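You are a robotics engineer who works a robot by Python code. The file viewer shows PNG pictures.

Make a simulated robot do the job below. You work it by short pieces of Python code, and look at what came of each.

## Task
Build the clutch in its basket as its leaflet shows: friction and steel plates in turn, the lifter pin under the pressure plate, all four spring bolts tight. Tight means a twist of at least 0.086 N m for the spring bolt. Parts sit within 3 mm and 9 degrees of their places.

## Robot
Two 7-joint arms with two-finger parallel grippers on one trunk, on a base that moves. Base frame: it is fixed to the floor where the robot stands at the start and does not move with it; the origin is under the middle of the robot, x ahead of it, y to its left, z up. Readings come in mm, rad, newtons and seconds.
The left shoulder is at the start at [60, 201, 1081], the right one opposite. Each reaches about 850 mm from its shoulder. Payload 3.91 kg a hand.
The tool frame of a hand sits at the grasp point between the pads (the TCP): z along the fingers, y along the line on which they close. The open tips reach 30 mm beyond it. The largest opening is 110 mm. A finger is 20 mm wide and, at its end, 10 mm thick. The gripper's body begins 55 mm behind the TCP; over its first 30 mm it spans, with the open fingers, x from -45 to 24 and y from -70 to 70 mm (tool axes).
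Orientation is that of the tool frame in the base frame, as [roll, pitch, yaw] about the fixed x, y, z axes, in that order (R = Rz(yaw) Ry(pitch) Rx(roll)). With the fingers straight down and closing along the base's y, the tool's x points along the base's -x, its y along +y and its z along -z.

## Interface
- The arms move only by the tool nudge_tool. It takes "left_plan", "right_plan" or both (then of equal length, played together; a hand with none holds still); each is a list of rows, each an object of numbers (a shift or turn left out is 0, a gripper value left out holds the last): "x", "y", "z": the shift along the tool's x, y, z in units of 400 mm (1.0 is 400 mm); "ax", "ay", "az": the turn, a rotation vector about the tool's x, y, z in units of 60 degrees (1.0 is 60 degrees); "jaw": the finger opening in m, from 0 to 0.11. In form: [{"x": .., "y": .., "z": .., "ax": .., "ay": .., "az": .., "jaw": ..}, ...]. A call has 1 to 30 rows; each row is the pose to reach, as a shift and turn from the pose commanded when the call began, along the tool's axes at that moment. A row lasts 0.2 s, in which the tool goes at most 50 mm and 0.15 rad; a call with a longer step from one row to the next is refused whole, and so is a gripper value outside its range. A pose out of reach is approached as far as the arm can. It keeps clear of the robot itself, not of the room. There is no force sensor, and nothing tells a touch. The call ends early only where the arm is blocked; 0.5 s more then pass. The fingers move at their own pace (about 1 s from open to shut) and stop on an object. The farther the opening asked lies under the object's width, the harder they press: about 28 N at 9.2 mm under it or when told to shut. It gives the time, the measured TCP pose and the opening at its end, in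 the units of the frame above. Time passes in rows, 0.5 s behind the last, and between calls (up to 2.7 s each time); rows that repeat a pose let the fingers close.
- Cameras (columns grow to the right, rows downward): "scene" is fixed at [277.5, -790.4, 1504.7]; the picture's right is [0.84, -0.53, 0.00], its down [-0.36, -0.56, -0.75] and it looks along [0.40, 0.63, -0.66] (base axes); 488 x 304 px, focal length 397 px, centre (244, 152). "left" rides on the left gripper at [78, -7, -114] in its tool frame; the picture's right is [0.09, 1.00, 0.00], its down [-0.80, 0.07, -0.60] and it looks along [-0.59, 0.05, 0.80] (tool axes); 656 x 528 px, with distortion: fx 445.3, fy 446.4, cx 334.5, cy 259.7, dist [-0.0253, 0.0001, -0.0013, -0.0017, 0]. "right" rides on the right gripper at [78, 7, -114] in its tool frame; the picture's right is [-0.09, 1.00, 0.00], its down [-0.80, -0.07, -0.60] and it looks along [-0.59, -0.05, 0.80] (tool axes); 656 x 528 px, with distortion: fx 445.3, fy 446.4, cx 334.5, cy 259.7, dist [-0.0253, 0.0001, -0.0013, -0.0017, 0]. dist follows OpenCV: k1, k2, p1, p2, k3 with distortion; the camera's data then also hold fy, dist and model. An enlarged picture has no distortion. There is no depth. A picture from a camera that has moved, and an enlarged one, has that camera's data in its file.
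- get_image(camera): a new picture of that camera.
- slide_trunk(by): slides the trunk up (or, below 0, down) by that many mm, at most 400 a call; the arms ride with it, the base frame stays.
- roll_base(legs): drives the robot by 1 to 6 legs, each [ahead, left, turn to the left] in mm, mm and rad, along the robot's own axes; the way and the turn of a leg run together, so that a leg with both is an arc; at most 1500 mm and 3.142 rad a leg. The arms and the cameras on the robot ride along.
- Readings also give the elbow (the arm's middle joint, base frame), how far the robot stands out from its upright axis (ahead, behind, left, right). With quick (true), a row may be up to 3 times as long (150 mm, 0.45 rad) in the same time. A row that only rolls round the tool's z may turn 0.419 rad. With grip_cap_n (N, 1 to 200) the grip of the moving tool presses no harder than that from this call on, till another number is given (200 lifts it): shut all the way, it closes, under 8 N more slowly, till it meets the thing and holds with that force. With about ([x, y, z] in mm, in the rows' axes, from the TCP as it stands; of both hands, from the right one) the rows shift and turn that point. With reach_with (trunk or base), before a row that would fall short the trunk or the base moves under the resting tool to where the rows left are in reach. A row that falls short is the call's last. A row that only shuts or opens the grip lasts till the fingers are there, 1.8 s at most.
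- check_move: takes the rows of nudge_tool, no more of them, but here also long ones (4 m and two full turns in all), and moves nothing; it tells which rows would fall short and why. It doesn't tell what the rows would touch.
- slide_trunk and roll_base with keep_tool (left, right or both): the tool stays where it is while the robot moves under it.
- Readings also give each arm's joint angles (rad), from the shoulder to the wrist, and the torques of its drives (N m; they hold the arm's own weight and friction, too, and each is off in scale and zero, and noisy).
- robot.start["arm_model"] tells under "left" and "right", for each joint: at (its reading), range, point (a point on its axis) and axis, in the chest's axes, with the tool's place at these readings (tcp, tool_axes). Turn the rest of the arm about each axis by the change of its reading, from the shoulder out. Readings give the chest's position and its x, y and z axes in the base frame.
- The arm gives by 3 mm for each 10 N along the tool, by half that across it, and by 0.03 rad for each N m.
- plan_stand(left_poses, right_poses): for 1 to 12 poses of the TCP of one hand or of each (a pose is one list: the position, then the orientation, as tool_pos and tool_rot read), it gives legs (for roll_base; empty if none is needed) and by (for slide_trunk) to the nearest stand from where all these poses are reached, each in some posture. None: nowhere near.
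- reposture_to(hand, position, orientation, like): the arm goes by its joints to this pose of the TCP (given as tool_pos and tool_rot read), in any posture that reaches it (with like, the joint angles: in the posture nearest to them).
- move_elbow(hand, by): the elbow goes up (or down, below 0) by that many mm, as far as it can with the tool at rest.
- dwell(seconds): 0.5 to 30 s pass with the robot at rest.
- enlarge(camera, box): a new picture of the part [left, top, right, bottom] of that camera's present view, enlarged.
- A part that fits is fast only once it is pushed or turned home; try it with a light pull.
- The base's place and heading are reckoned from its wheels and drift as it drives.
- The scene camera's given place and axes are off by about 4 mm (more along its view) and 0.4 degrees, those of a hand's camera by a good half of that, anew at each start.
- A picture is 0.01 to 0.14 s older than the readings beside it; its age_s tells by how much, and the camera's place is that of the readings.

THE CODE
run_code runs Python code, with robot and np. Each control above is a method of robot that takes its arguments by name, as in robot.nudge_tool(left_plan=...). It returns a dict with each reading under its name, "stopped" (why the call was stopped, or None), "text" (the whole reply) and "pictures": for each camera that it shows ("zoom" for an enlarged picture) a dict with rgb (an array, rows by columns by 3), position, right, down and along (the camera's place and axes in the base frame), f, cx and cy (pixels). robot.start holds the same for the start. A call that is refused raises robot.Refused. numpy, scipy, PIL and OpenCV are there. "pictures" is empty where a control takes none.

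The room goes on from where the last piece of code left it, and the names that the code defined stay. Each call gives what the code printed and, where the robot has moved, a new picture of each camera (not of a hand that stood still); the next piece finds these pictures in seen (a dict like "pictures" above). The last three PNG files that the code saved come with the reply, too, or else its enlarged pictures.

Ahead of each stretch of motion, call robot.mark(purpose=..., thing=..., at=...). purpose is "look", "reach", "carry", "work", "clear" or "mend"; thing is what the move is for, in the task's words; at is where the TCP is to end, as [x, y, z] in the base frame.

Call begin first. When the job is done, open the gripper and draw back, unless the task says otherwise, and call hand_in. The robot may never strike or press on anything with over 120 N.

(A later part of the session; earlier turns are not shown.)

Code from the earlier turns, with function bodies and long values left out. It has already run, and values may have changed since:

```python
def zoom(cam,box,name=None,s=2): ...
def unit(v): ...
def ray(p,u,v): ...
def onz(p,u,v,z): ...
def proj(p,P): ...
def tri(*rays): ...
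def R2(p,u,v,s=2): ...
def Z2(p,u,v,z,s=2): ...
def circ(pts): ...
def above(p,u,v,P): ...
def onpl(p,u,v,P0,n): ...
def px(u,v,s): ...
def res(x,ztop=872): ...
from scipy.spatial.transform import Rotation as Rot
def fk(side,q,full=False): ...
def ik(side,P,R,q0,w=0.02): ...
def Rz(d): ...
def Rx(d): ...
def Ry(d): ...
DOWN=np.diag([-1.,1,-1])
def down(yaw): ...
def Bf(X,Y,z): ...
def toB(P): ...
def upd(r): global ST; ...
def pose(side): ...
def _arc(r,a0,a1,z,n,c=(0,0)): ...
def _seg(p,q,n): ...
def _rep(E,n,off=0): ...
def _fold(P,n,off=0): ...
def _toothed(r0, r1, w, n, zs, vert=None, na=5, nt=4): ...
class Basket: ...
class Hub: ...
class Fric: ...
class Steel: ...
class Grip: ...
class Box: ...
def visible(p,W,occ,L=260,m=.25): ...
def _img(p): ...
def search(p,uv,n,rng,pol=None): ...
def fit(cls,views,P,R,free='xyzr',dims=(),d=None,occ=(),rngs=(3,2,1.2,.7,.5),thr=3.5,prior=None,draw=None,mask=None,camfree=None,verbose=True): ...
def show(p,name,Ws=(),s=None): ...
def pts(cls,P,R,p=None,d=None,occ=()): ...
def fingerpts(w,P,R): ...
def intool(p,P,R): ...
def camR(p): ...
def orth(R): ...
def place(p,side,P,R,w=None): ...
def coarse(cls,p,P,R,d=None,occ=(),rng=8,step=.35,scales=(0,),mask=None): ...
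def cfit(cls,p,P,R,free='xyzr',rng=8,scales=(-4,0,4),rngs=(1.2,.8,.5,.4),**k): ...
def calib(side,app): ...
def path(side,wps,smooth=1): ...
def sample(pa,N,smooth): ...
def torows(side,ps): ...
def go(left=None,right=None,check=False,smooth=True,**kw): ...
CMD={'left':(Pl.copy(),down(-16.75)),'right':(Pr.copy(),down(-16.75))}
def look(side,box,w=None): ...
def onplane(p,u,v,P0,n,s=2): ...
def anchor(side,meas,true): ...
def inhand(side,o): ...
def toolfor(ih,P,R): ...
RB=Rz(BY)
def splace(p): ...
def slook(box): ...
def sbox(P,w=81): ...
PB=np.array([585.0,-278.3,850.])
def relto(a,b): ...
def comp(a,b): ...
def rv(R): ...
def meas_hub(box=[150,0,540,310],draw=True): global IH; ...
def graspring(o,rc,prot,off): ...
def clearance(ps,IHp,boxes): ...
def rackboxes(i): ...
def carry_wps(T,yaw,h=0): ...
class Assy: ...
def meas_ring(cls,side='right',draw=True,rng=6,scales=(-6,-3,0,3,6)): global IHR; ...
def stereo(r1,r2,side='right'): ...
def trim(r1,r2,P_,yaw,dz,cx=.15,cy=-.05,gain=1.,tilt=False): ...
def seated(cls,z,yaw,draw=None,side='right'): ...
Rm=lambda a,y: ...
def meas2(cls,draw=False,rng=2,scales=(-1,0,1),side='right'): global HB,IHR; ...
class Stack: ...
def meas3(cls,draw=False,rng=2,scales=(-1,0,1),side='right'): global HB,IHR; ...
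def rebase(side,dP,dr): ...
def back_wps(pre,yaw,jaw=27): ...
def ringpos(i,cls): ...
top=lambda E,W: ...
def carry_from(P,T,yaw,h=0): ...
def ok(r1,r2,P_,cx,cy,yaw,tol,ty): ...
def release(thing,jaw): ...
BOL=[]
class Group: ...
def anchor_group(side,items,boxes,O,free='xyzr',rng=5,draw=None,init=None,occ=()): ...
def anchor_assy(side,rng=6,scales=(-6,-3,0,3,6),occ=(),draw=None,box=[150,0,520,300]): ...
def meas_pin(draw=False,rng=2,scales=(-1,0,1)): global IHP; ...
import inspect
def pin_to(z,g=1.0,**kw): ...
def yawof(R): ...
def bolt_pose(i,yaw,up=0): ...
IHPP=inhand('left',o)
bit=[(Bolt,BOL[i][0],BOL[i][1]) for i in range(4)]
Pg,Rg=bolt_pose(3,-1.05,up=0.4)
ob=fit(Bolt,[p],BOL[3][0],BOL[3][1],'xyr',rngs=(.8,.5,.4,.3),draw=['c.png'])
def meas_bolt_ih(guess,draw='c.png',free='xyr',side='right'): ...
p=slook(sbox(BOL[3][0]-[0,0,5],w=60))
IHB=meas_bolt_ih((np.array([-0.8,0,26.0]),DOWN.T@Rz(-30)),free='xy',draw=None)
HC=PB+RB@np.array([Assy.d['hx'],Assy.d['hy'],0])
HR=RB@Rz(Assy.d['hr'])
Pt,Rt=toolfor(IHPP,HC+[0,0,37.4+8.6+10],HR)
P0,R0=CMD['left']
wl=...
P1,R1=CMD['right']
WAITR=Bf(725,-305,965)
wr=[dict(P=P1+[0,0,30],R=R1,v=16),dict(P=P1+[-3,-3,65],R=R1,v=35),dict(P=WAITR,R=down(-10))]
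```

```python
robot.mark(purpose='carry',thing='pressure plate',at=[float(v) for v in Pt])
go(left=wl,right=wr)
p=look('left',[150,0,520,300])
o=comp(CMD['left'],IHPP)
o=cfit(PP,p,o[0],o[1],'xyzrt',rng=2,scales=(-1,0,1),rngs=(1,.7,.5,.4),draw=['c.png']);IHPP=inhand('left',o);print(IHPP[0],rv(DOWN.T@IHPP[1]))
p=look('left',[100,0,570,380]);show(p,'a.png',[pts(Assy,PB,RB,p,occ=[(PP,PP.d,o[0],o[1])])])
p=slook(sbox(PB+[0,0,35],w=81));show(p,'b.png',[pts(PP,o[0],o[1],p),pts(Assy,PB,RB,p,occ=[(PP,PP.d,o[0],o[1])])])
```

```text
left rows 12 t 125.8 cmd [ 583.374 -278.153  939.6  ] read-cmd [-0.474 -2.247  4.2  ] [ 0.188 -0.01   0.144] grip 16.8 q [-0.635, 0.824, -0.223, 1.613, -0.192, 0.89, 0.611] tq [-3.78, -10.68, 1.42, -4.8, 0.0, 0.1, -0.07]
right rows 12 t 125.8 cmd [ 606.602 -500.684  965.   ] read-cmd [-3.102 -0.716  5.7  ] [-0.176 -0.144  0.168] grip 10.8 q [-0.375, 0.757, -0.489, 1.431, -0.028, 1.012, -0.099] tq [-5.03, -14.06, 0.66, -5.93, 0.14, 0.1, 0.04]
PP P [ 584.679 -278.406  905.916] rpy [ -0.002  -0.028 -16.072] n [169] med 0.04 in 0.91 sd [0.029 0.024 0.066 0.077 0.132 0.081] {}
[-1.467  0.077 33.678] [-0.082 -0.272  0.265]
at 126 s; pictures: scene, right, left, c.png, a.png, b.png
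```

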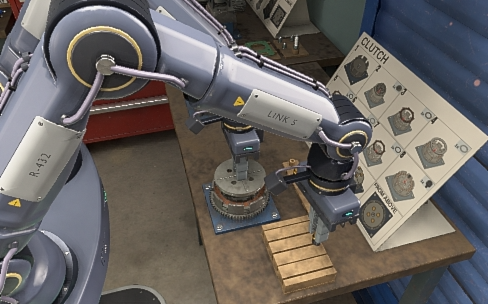

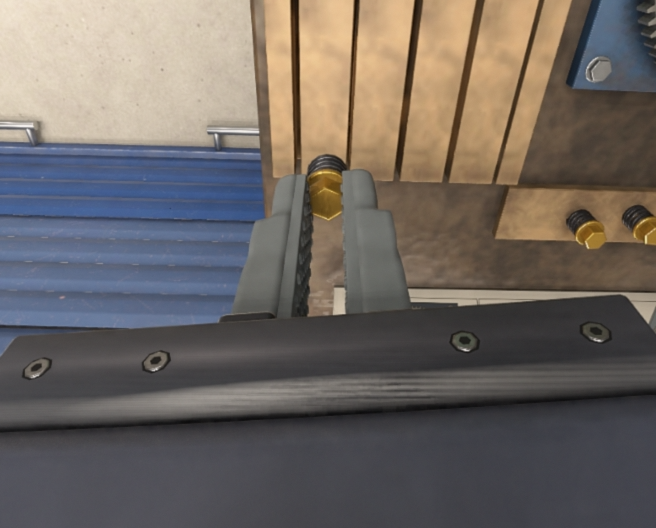

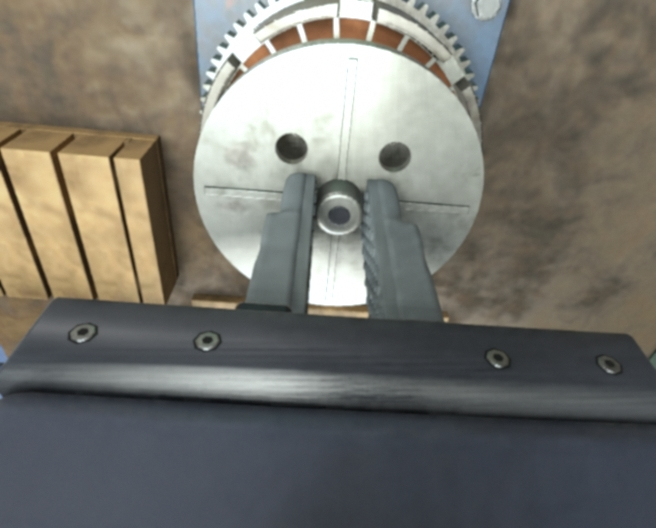

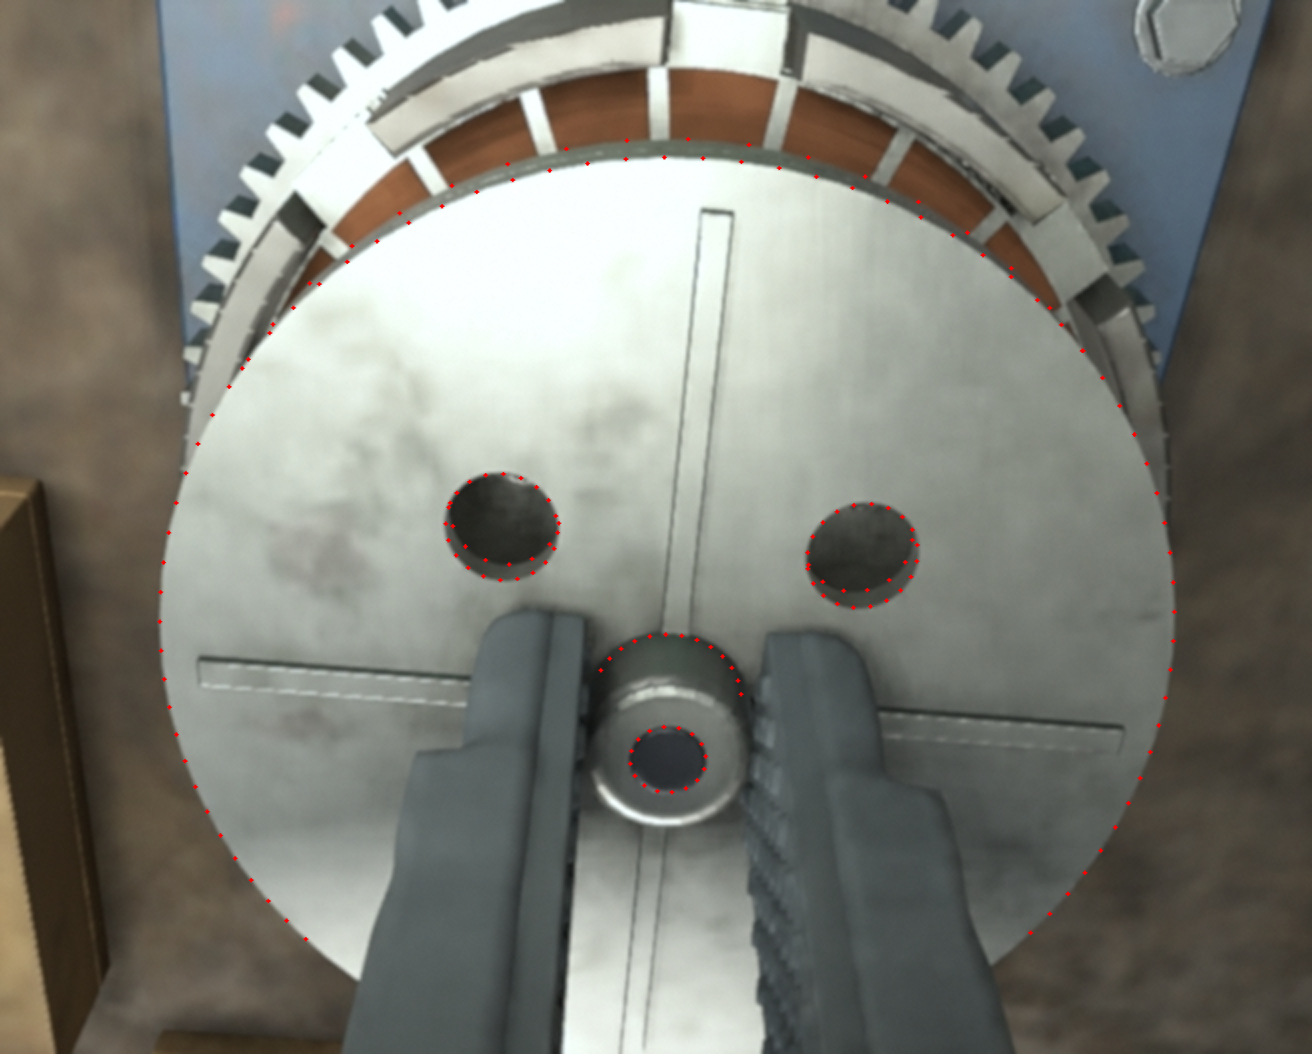

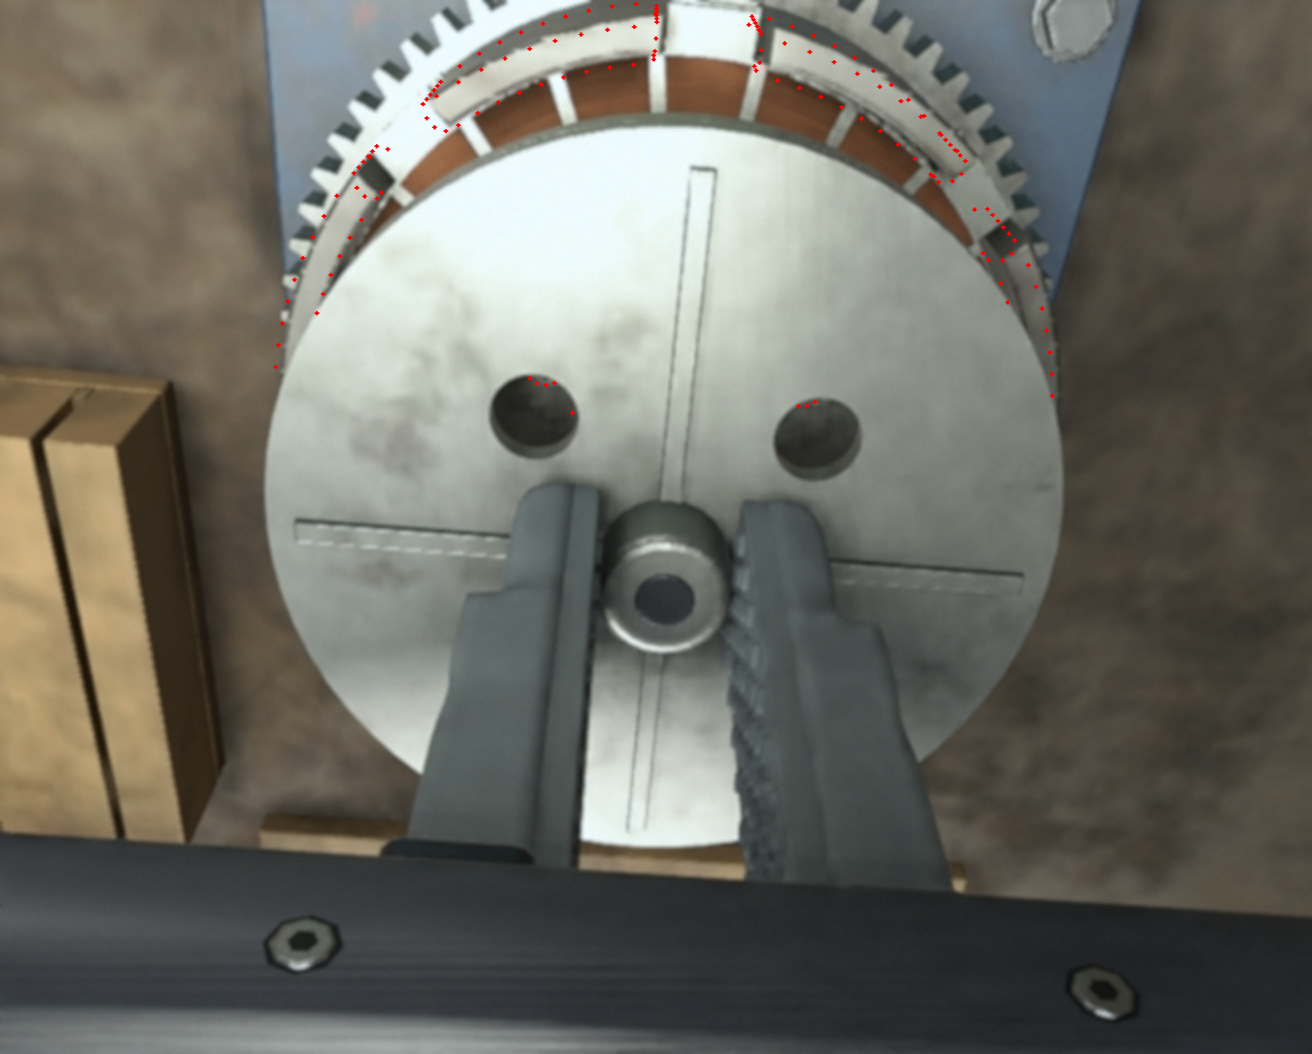

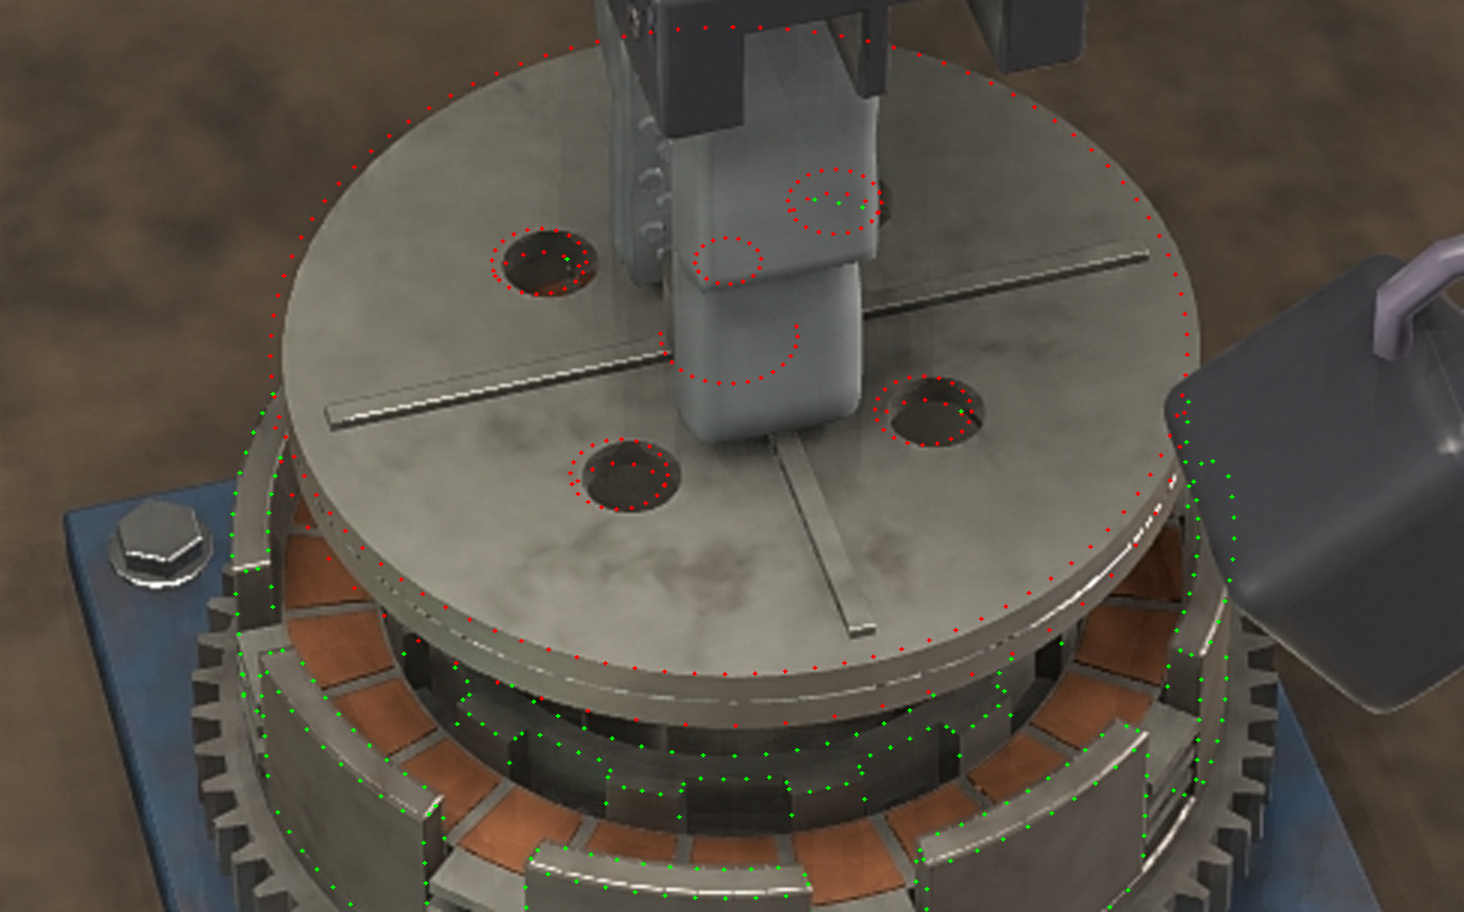

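```python
def meas_pp(rng=2,scales=(-1,0,1),ih=True):
    global IHPP
    p=look('left',[150,0,520,300])
    o=comp(CMD['left'],IHPP)
    if ih:
        o=cfit(PP,p,o[0],o[1],'xyzrt',rng=1,scales=(0,),rngs=(1,.7,.5,.4),verbose=False);IHPP=inhand('left',o)
    anchor_assy('left',rng,scales,occ=[(PP,PP.d,o[0],o[1])],draw='a.png',box=[130,0,550,330])
    o=comp(CMD['left'],IHPP);r1=relto((HC,HR),o);print('IHPP',IHPP[0],'hand cam: PP in hub frame',r1[0],rv(r1[1]))
    ps=slook(sbox(PB+[0,0,35],w=81))
    b=fit(Assy,[ps],PB,RB,'xy',occ=[(PP,PP.d,o[0],o[1])],rngs=(.8,.5,.4),verbose=False)
    o2=cfit(PP,ps,o[0],o[1],'xyr',rng=2,scales=(0,),rngs=(1,.7,.5,.4),draw=['b.png'])
    r2=relto((HC+b[0]-PB,HR),o2);print('scene shift',b[0]-PB,'scene: PP in hub frame',r2[0],rv(r2[1]))
    return r1,r2
r1,r2=meas_pp(rng=4,scales=(-2,0,2))
```

```text
Assy P [ 583.869 -277.28   848.42 ] rpy [ -1.375   1.241 -16.825] n [123] med 0.13 in 0.68 sd [0.065 0.08  0.277 0.202 0.125 0.072] {}
anchor left [-1.387 -2.548  1.504] [ 0.959 -1.585  0.09 ]
IHPP [-1.469  0.076 33.681] hand cam: PP in hub frame [ 0.163 -2.035 57.467] [ 1.361 -1.286  0.16 ]
PP P [ 585.202 -280.533  907.916] rpy [  1.362  -1.285 -16.122] n [183] med 0.19 in 0.59 sd [0.05  0.06  0.156] {}
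scene shift [0.072 0.017 0.   ] scene: PP in hub frame [ 1.078 -1.937 57.916] [ 1.362 -1.285  0.038]
at 126 s; pictures: a.png, b.png
```

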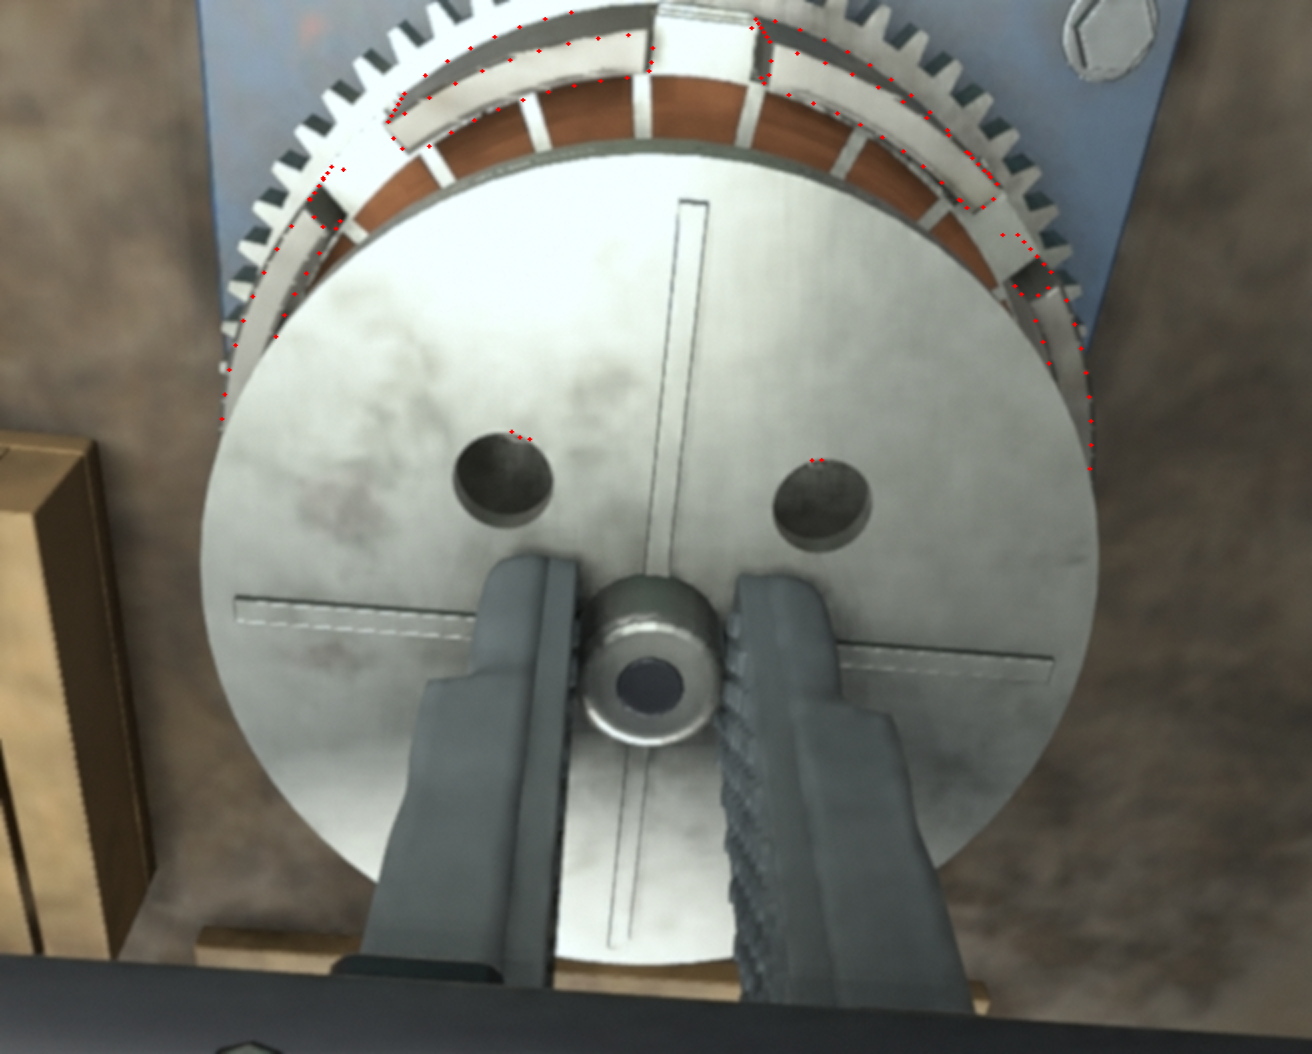

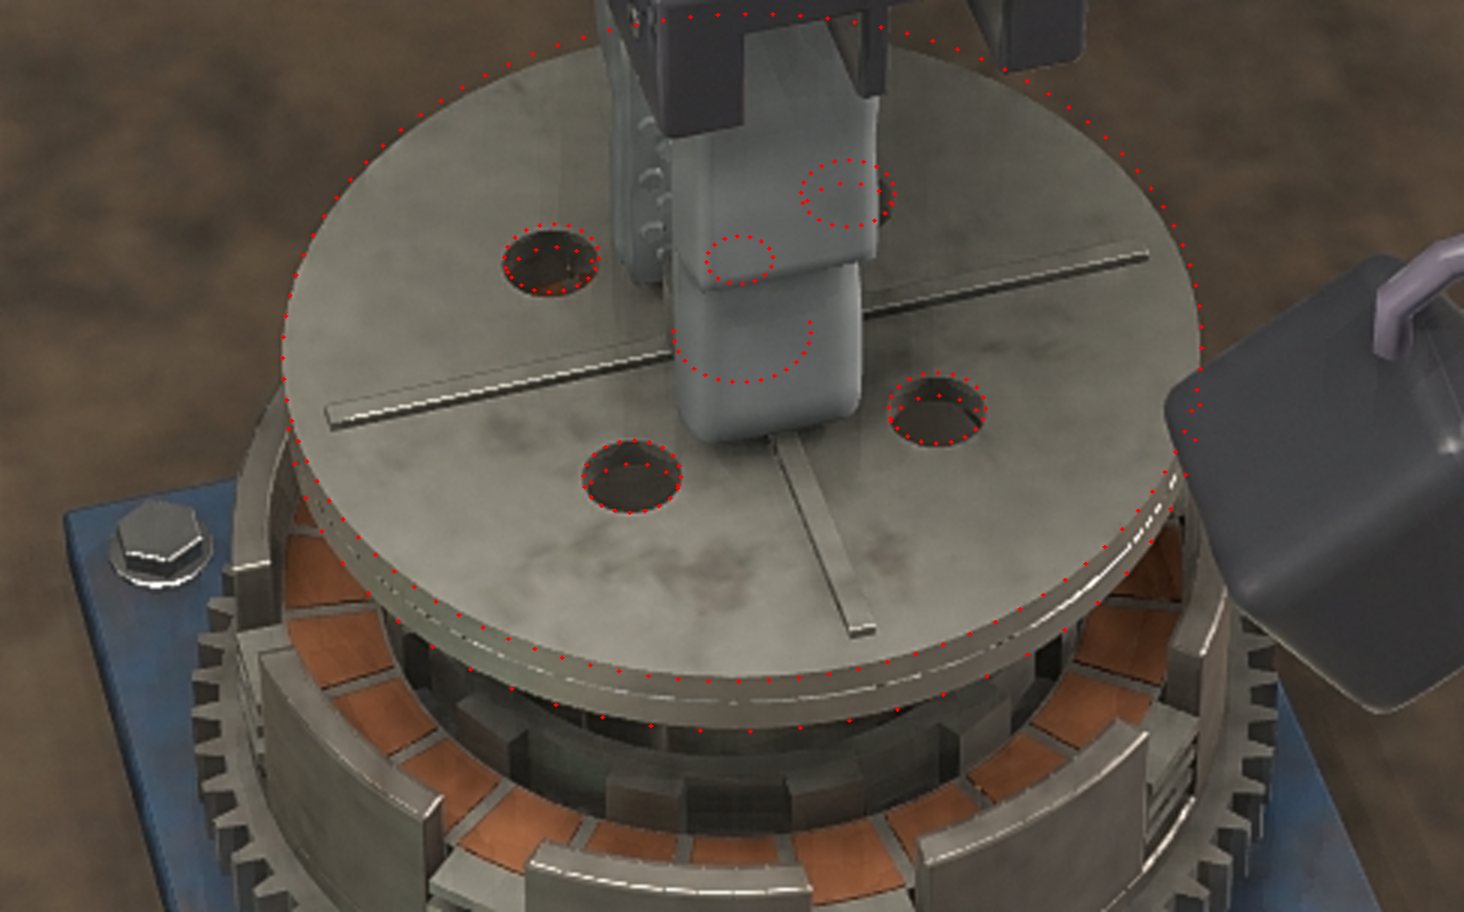

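```python
CMD['left']=(Pt.copy(),Rt.copy())
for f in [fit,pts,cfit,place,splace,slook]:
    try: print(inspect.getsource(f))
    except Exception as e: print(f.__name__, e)
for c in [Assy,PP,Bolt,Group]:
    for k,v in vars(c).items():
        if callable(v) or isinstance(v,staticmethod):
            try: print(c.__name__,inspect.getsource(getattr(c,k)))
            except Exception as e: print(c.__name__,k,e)
```

```text
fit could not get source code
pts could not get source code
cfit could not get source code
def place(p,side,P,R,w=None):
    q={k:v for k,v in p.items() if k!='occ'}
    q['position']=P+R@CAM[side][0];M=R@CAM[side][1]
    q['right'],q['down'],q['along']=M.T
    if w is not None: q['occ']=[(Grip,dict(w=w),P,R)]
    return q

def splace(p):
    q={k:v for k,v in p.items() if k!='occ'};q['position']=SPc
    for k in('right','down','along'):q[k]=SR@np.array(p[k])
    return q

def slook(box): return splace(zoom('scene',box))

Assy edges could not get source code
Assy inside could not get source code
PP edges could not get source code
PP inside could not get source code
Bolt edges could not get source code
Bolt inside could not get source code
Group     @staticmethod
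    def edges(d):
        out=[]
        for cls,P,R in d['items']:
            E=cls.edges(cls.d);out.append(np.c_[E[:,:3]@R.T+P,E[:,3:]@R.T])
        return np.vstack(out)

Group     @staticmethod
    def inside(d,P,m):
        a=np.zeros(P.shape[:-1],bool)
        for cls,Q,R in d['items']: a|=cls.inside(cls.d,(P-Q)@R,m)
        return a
at 126 s; pictures: none, as the robot has not moved
```

```python
def meas_pp(rng=2,ih=True,dzs=(-1.5,1.5)):
    global IHPP
    p=look('left',[130,0,550,330])
    o=comp(CMD['left'],IHPP)
    if ih:
        o=cfit(PP,p,o[0],o[1],'xyzrt',rng=1,scales=(0,),rngs=(1,.7,.5,.4),verbose=False);IHPP=inhand('left',o)
    occ=[(PP,PP.d,o[0],o[1])]
    ps=slook(sbox(PB+[0,0,35],w=81))
    bs=fit(Assy,[ps],PB,RB,'xy',occ=occ,rngs=(.8,.5,.4),verbose=False);sh=bs[0]-PB
    ot=cfit(PP,ps,o[0],o[1],'xyrt',rng=rng,scales=(0,),rngs=(1,.7,.5,.4),draw=['b.png'])
    # tilt by the scene camera, averaged with the commanded one
    dR=Rot.from_rotvec(0.6*rv(ot[1]@o[1].T)*[1,1,0],degrees=True).as_matrix()
    H=[];S=[]
    for dz in dzs:
        b=cfit(Assy,p,o[0]+dR.T@(PB-o[0])-[0,0,dz],dR.T@RB,'xyr',occ=occ,rng=rng,scales=(0,),rngs=(1,.7,.5,.4),draw=['a.png'],verbose=False)
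        r=relto((b[0],b[1]),o);r=relto((HC,HR),comp((PB,RB),r));H.append(np.r_[r[0],rv(r[1])])
        s=cfit(PP,ps,ot[0]+[0,0,dz],dR@o[1],'xyr',rng=2,scales=(0,),rngs=(1,.7,.5,.4),verbose=False)
        r=relto((HC+sh,HR),s);S.append(np.r_[r[0],rv(r[1])])
    H=np.array(H);S=np.array(S)
    A=np.c_[H[1,:3]-H[0,:3],-(S[1,:3]-S[0,:3])];t=np.linalg.lstsq(A,S[0,:3]-H[0,:3],rcond=None)[0]
    h=H[0]+t[0]*(H[1]-H[0]);s=S[0]+t[1]*(S[1]-S[0]);print('t',t,'\nhand ',h,'\nscene',s)
    m=(h+s)/2
    anchor('left',o,comp((HC,HR),(m[:3],Rot.from_rotvec(m[3:],degrees=True).as_matrix())))
    print('IHPP',IHPP[0],'PP in hub frame',m);return m
m=meas_pp(rng=3)
```

```text
PP P [ 585.762 -279.404  905.824] rpy [  0.098  -0.122 -15.924] n [207] med 0.04 in 0.97 sd [0.027 0.03  0.046 0.059 0.089] {}
t [0.341 0.631] 
hand  [ 1.193 -1.048 56.198  0.057 -0.098  0.207] 
scene [ 1.203 -1.05  56.199  0.056 -0.098  0.23 ]
anchor left [ 0.782 -1.345  0.259] [ 0.05  -0.053  0.118]
IHPP [-1.471  0.067 33.655] PP in hub frame [ 1.198 -1.049 56.199  0.056 -0.098  0.219]
at 126 s; pictures: b.png, a.png
```

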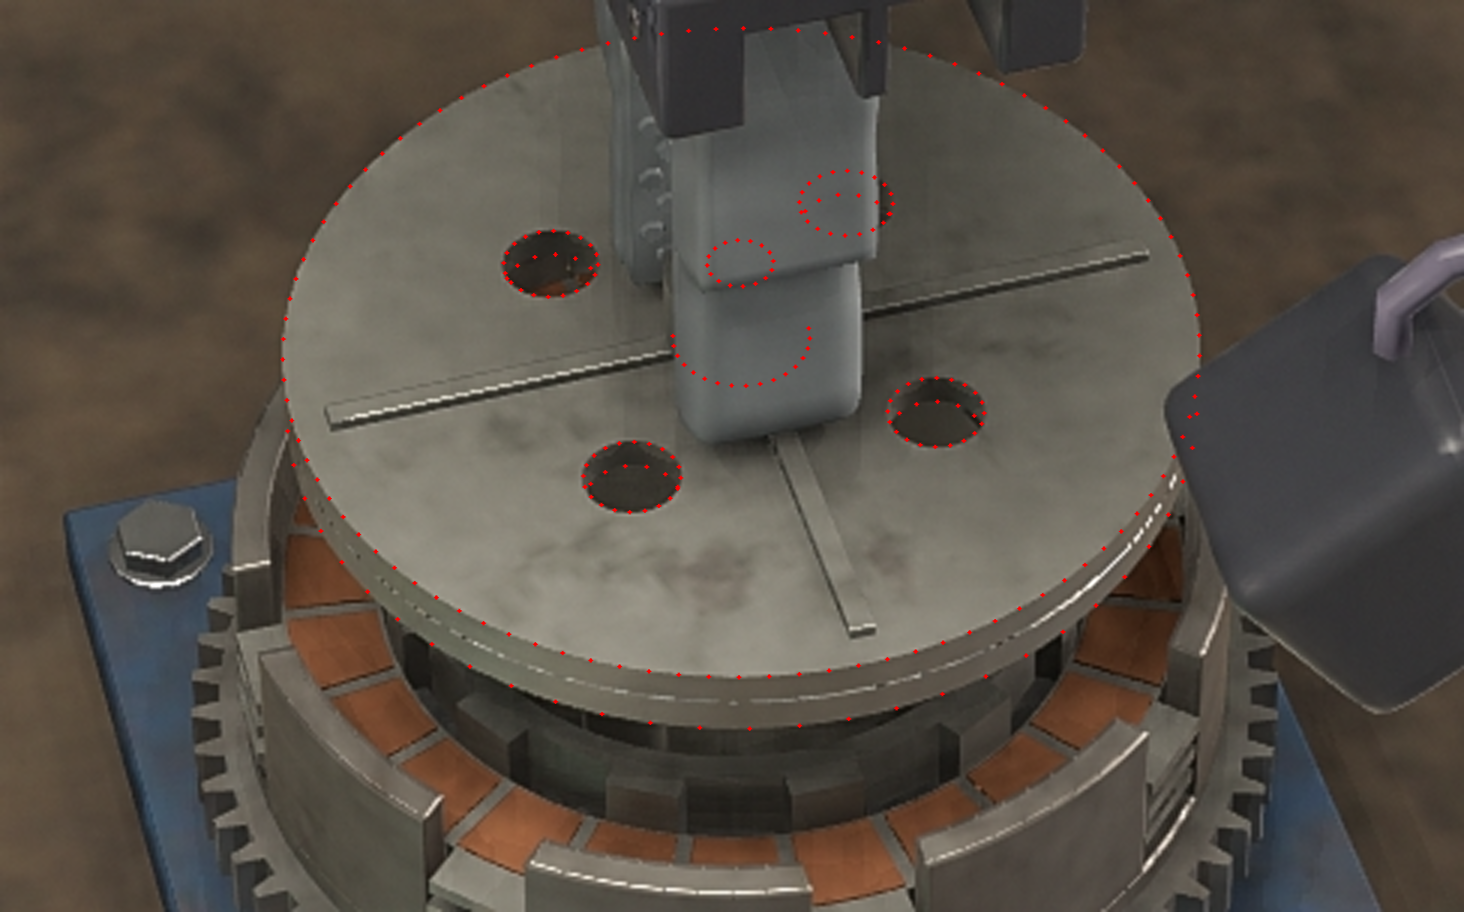

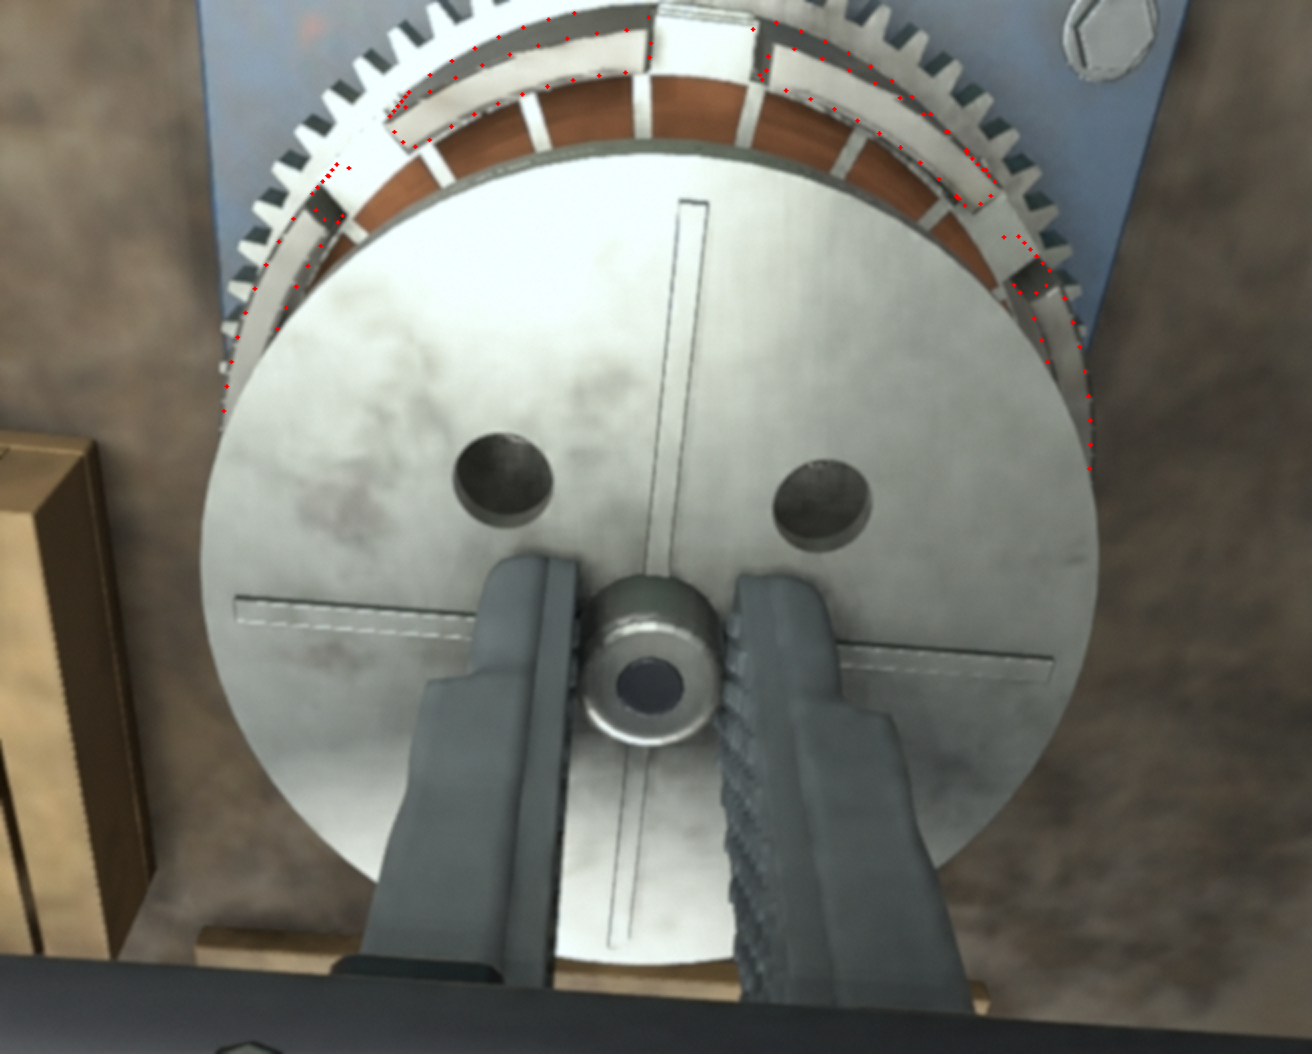

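```python
def pp_wp(z,g=1.0,gr=1.0):
    o=comp(CMD['left'],IHPP);r=relto((HC,HR),o)
    tgt=comp((HC,HR),(np.r_[r[0][:2]*(1-g),z],Rot.from_rotvec(rv(r[1])*(1-gr),degrees=True).as_matrix()))
    P,R=toolfor(IHPP,*tgt);return dict(P=P,R=R)
robot.mark(purpose='carry',thing='pressure plate',at=[583.4,-278.2,908.6])
go(left=[dict(pp_wp(45,.9,.7),n=2),dict(pp_wp(38.5,.9,.7),n=2)])
m=meas_pp(rng=2)
```

```text
left rows 5 t 127.1 cmd [ 583.428 -278.277  922.162] read-cmd [-1.928 -0.423  4.638] [ 0.157 -0.034  0.179] grip 16.8 q [-0.625, 0.85, -0.225, 1.632, -0.195, 0.845, 0.613] tq [-3.62, -10.84, 1.21, -4.24, 0.04, 0.06, -0.07]
PP P [ 584.606 -277.311  889.43 ] rpy [  0.175  -0.136 -15.933] n [213] med 0.04 in 0.92 sd [0.028 0.032 0.048 0.062 0.098] {}
t [1.105 0.79 ] 
hand  [-0.424  0.531 39.776  0.121 -0.112  0.036] 
scene [-0.564  0.557 39.768  0.121 -0.112  0.205]
anchor left [-0.452  0.751  1.316] [ 0.068 -0.057  0.094]
IHPP [-1.479  0.07  33.7  ] PP in hub frame [-0.494  0.544 39.772  0.121 -0.112  0.12 ]
at 127 s; pictures: scene, left, b.png, a.png
```

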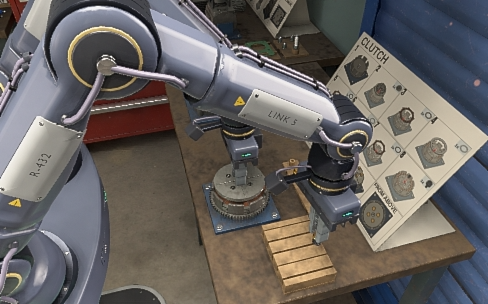

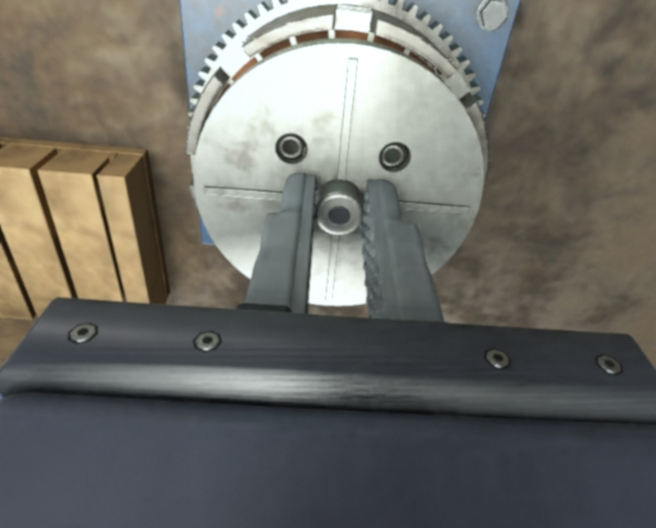

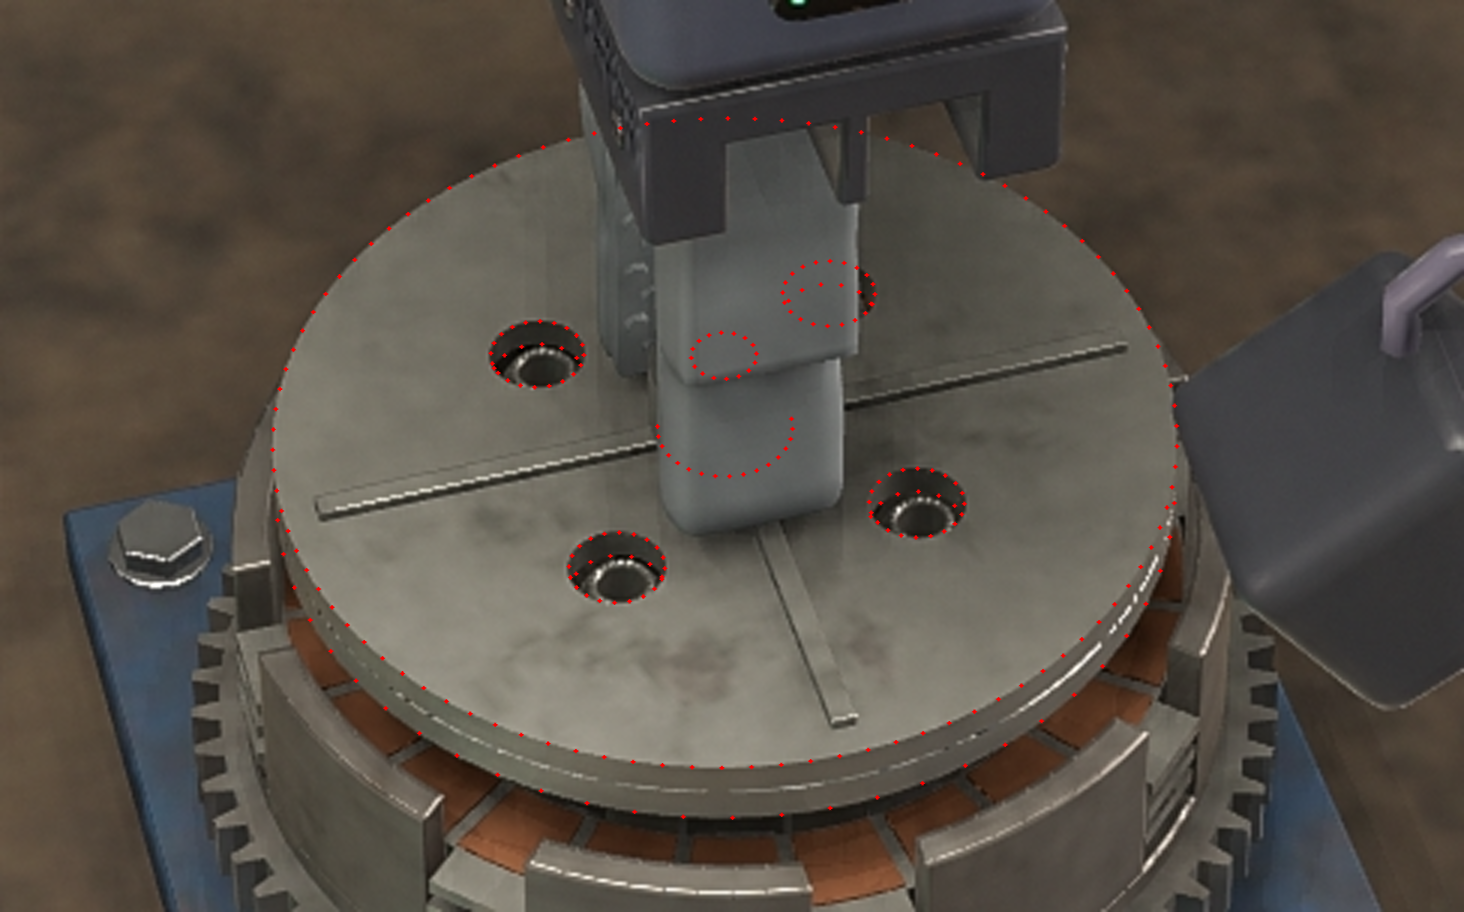

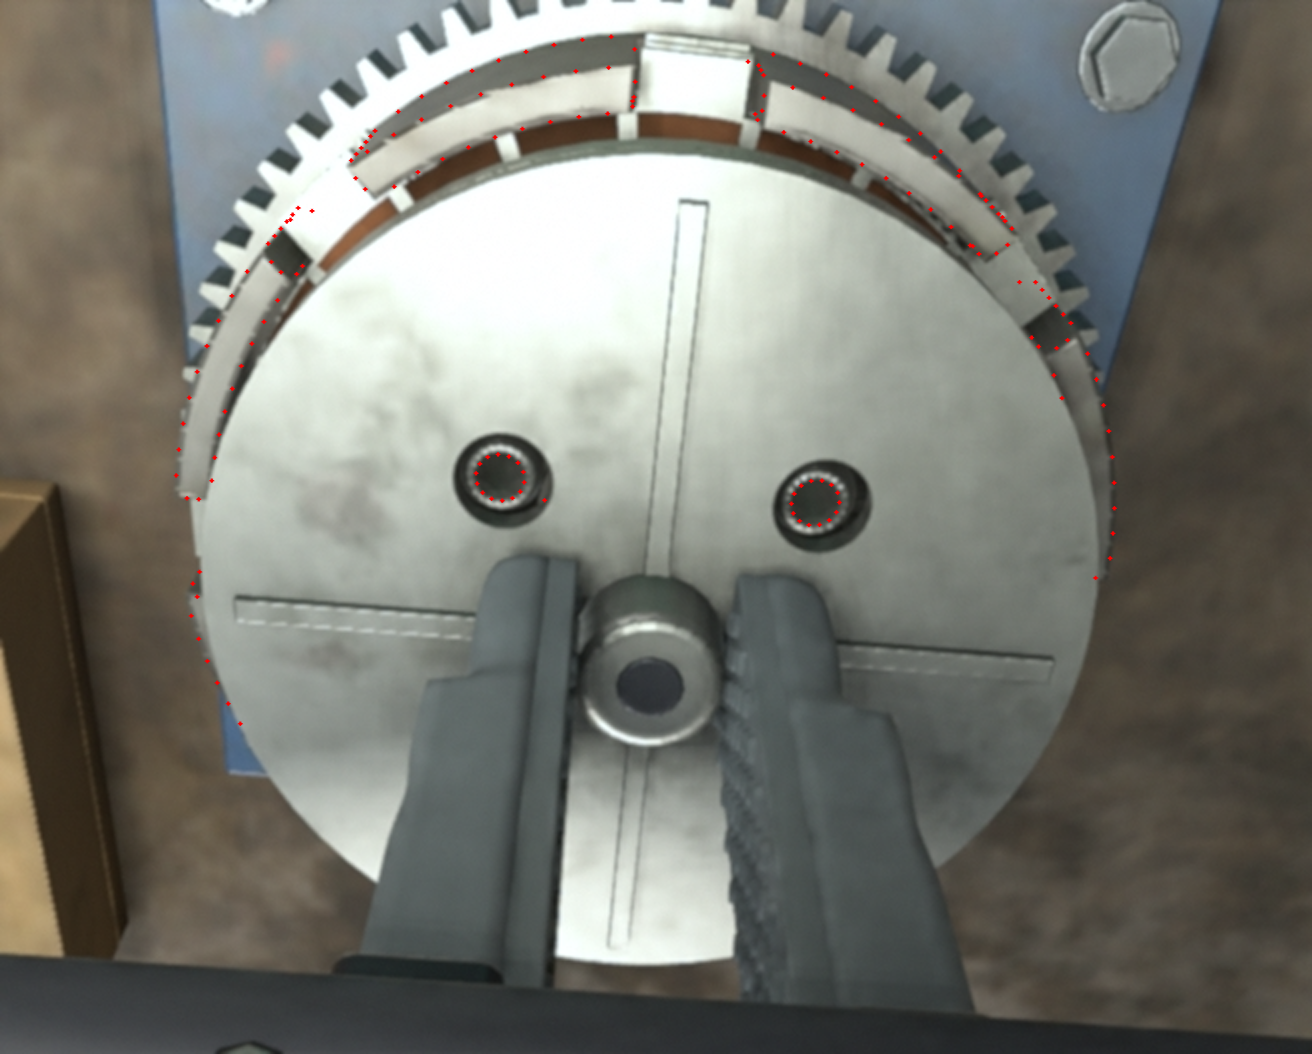

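```python
go(left=[dict(pp_wp(36,.75,.5),n=2),dict(pp_wp(24.2,.75,.5),n=3)])
m=meas_pp(rng=2)
```

```text
left rows 6 t 128.4 cmd [ 583.26  -277.994  907.907] read-cmd [-0.96  -1.606  5.593] [ 0.099 -0.158  0.145] grip 16.8 q [-0.618, 0.878, -0.227, 1.635, -0.195, 0.81, 0.614] tq [-3.41, -9.19, 1.25, -3.8, 0.19, -0.07, -0.07]
PP P [ 584.746 -277.583  875.127] rpy [  0.176  -0.192 -15.92 ] n [184] med 0.06 in 0.87 sd [0.037 0.037 0.052 0.077 0.146] {}
t [0.916 0.927] 
hand  [-0.396  0.207 25.656  0.114 -0.172  0.136] 
scene [-0.366  0.206 25.662  0.114 -0.172  0.194]
anchor left [-0.191  0.103  1.243] [ 0.082 -0.054  0.053]
IHPP [-1.416  0.039 33.485] PP in hub frame [-0.381  0.206 25.659  0.114 -0.172  0.165]
at 128 s; pictures: scene, left, b.png, a.png
```

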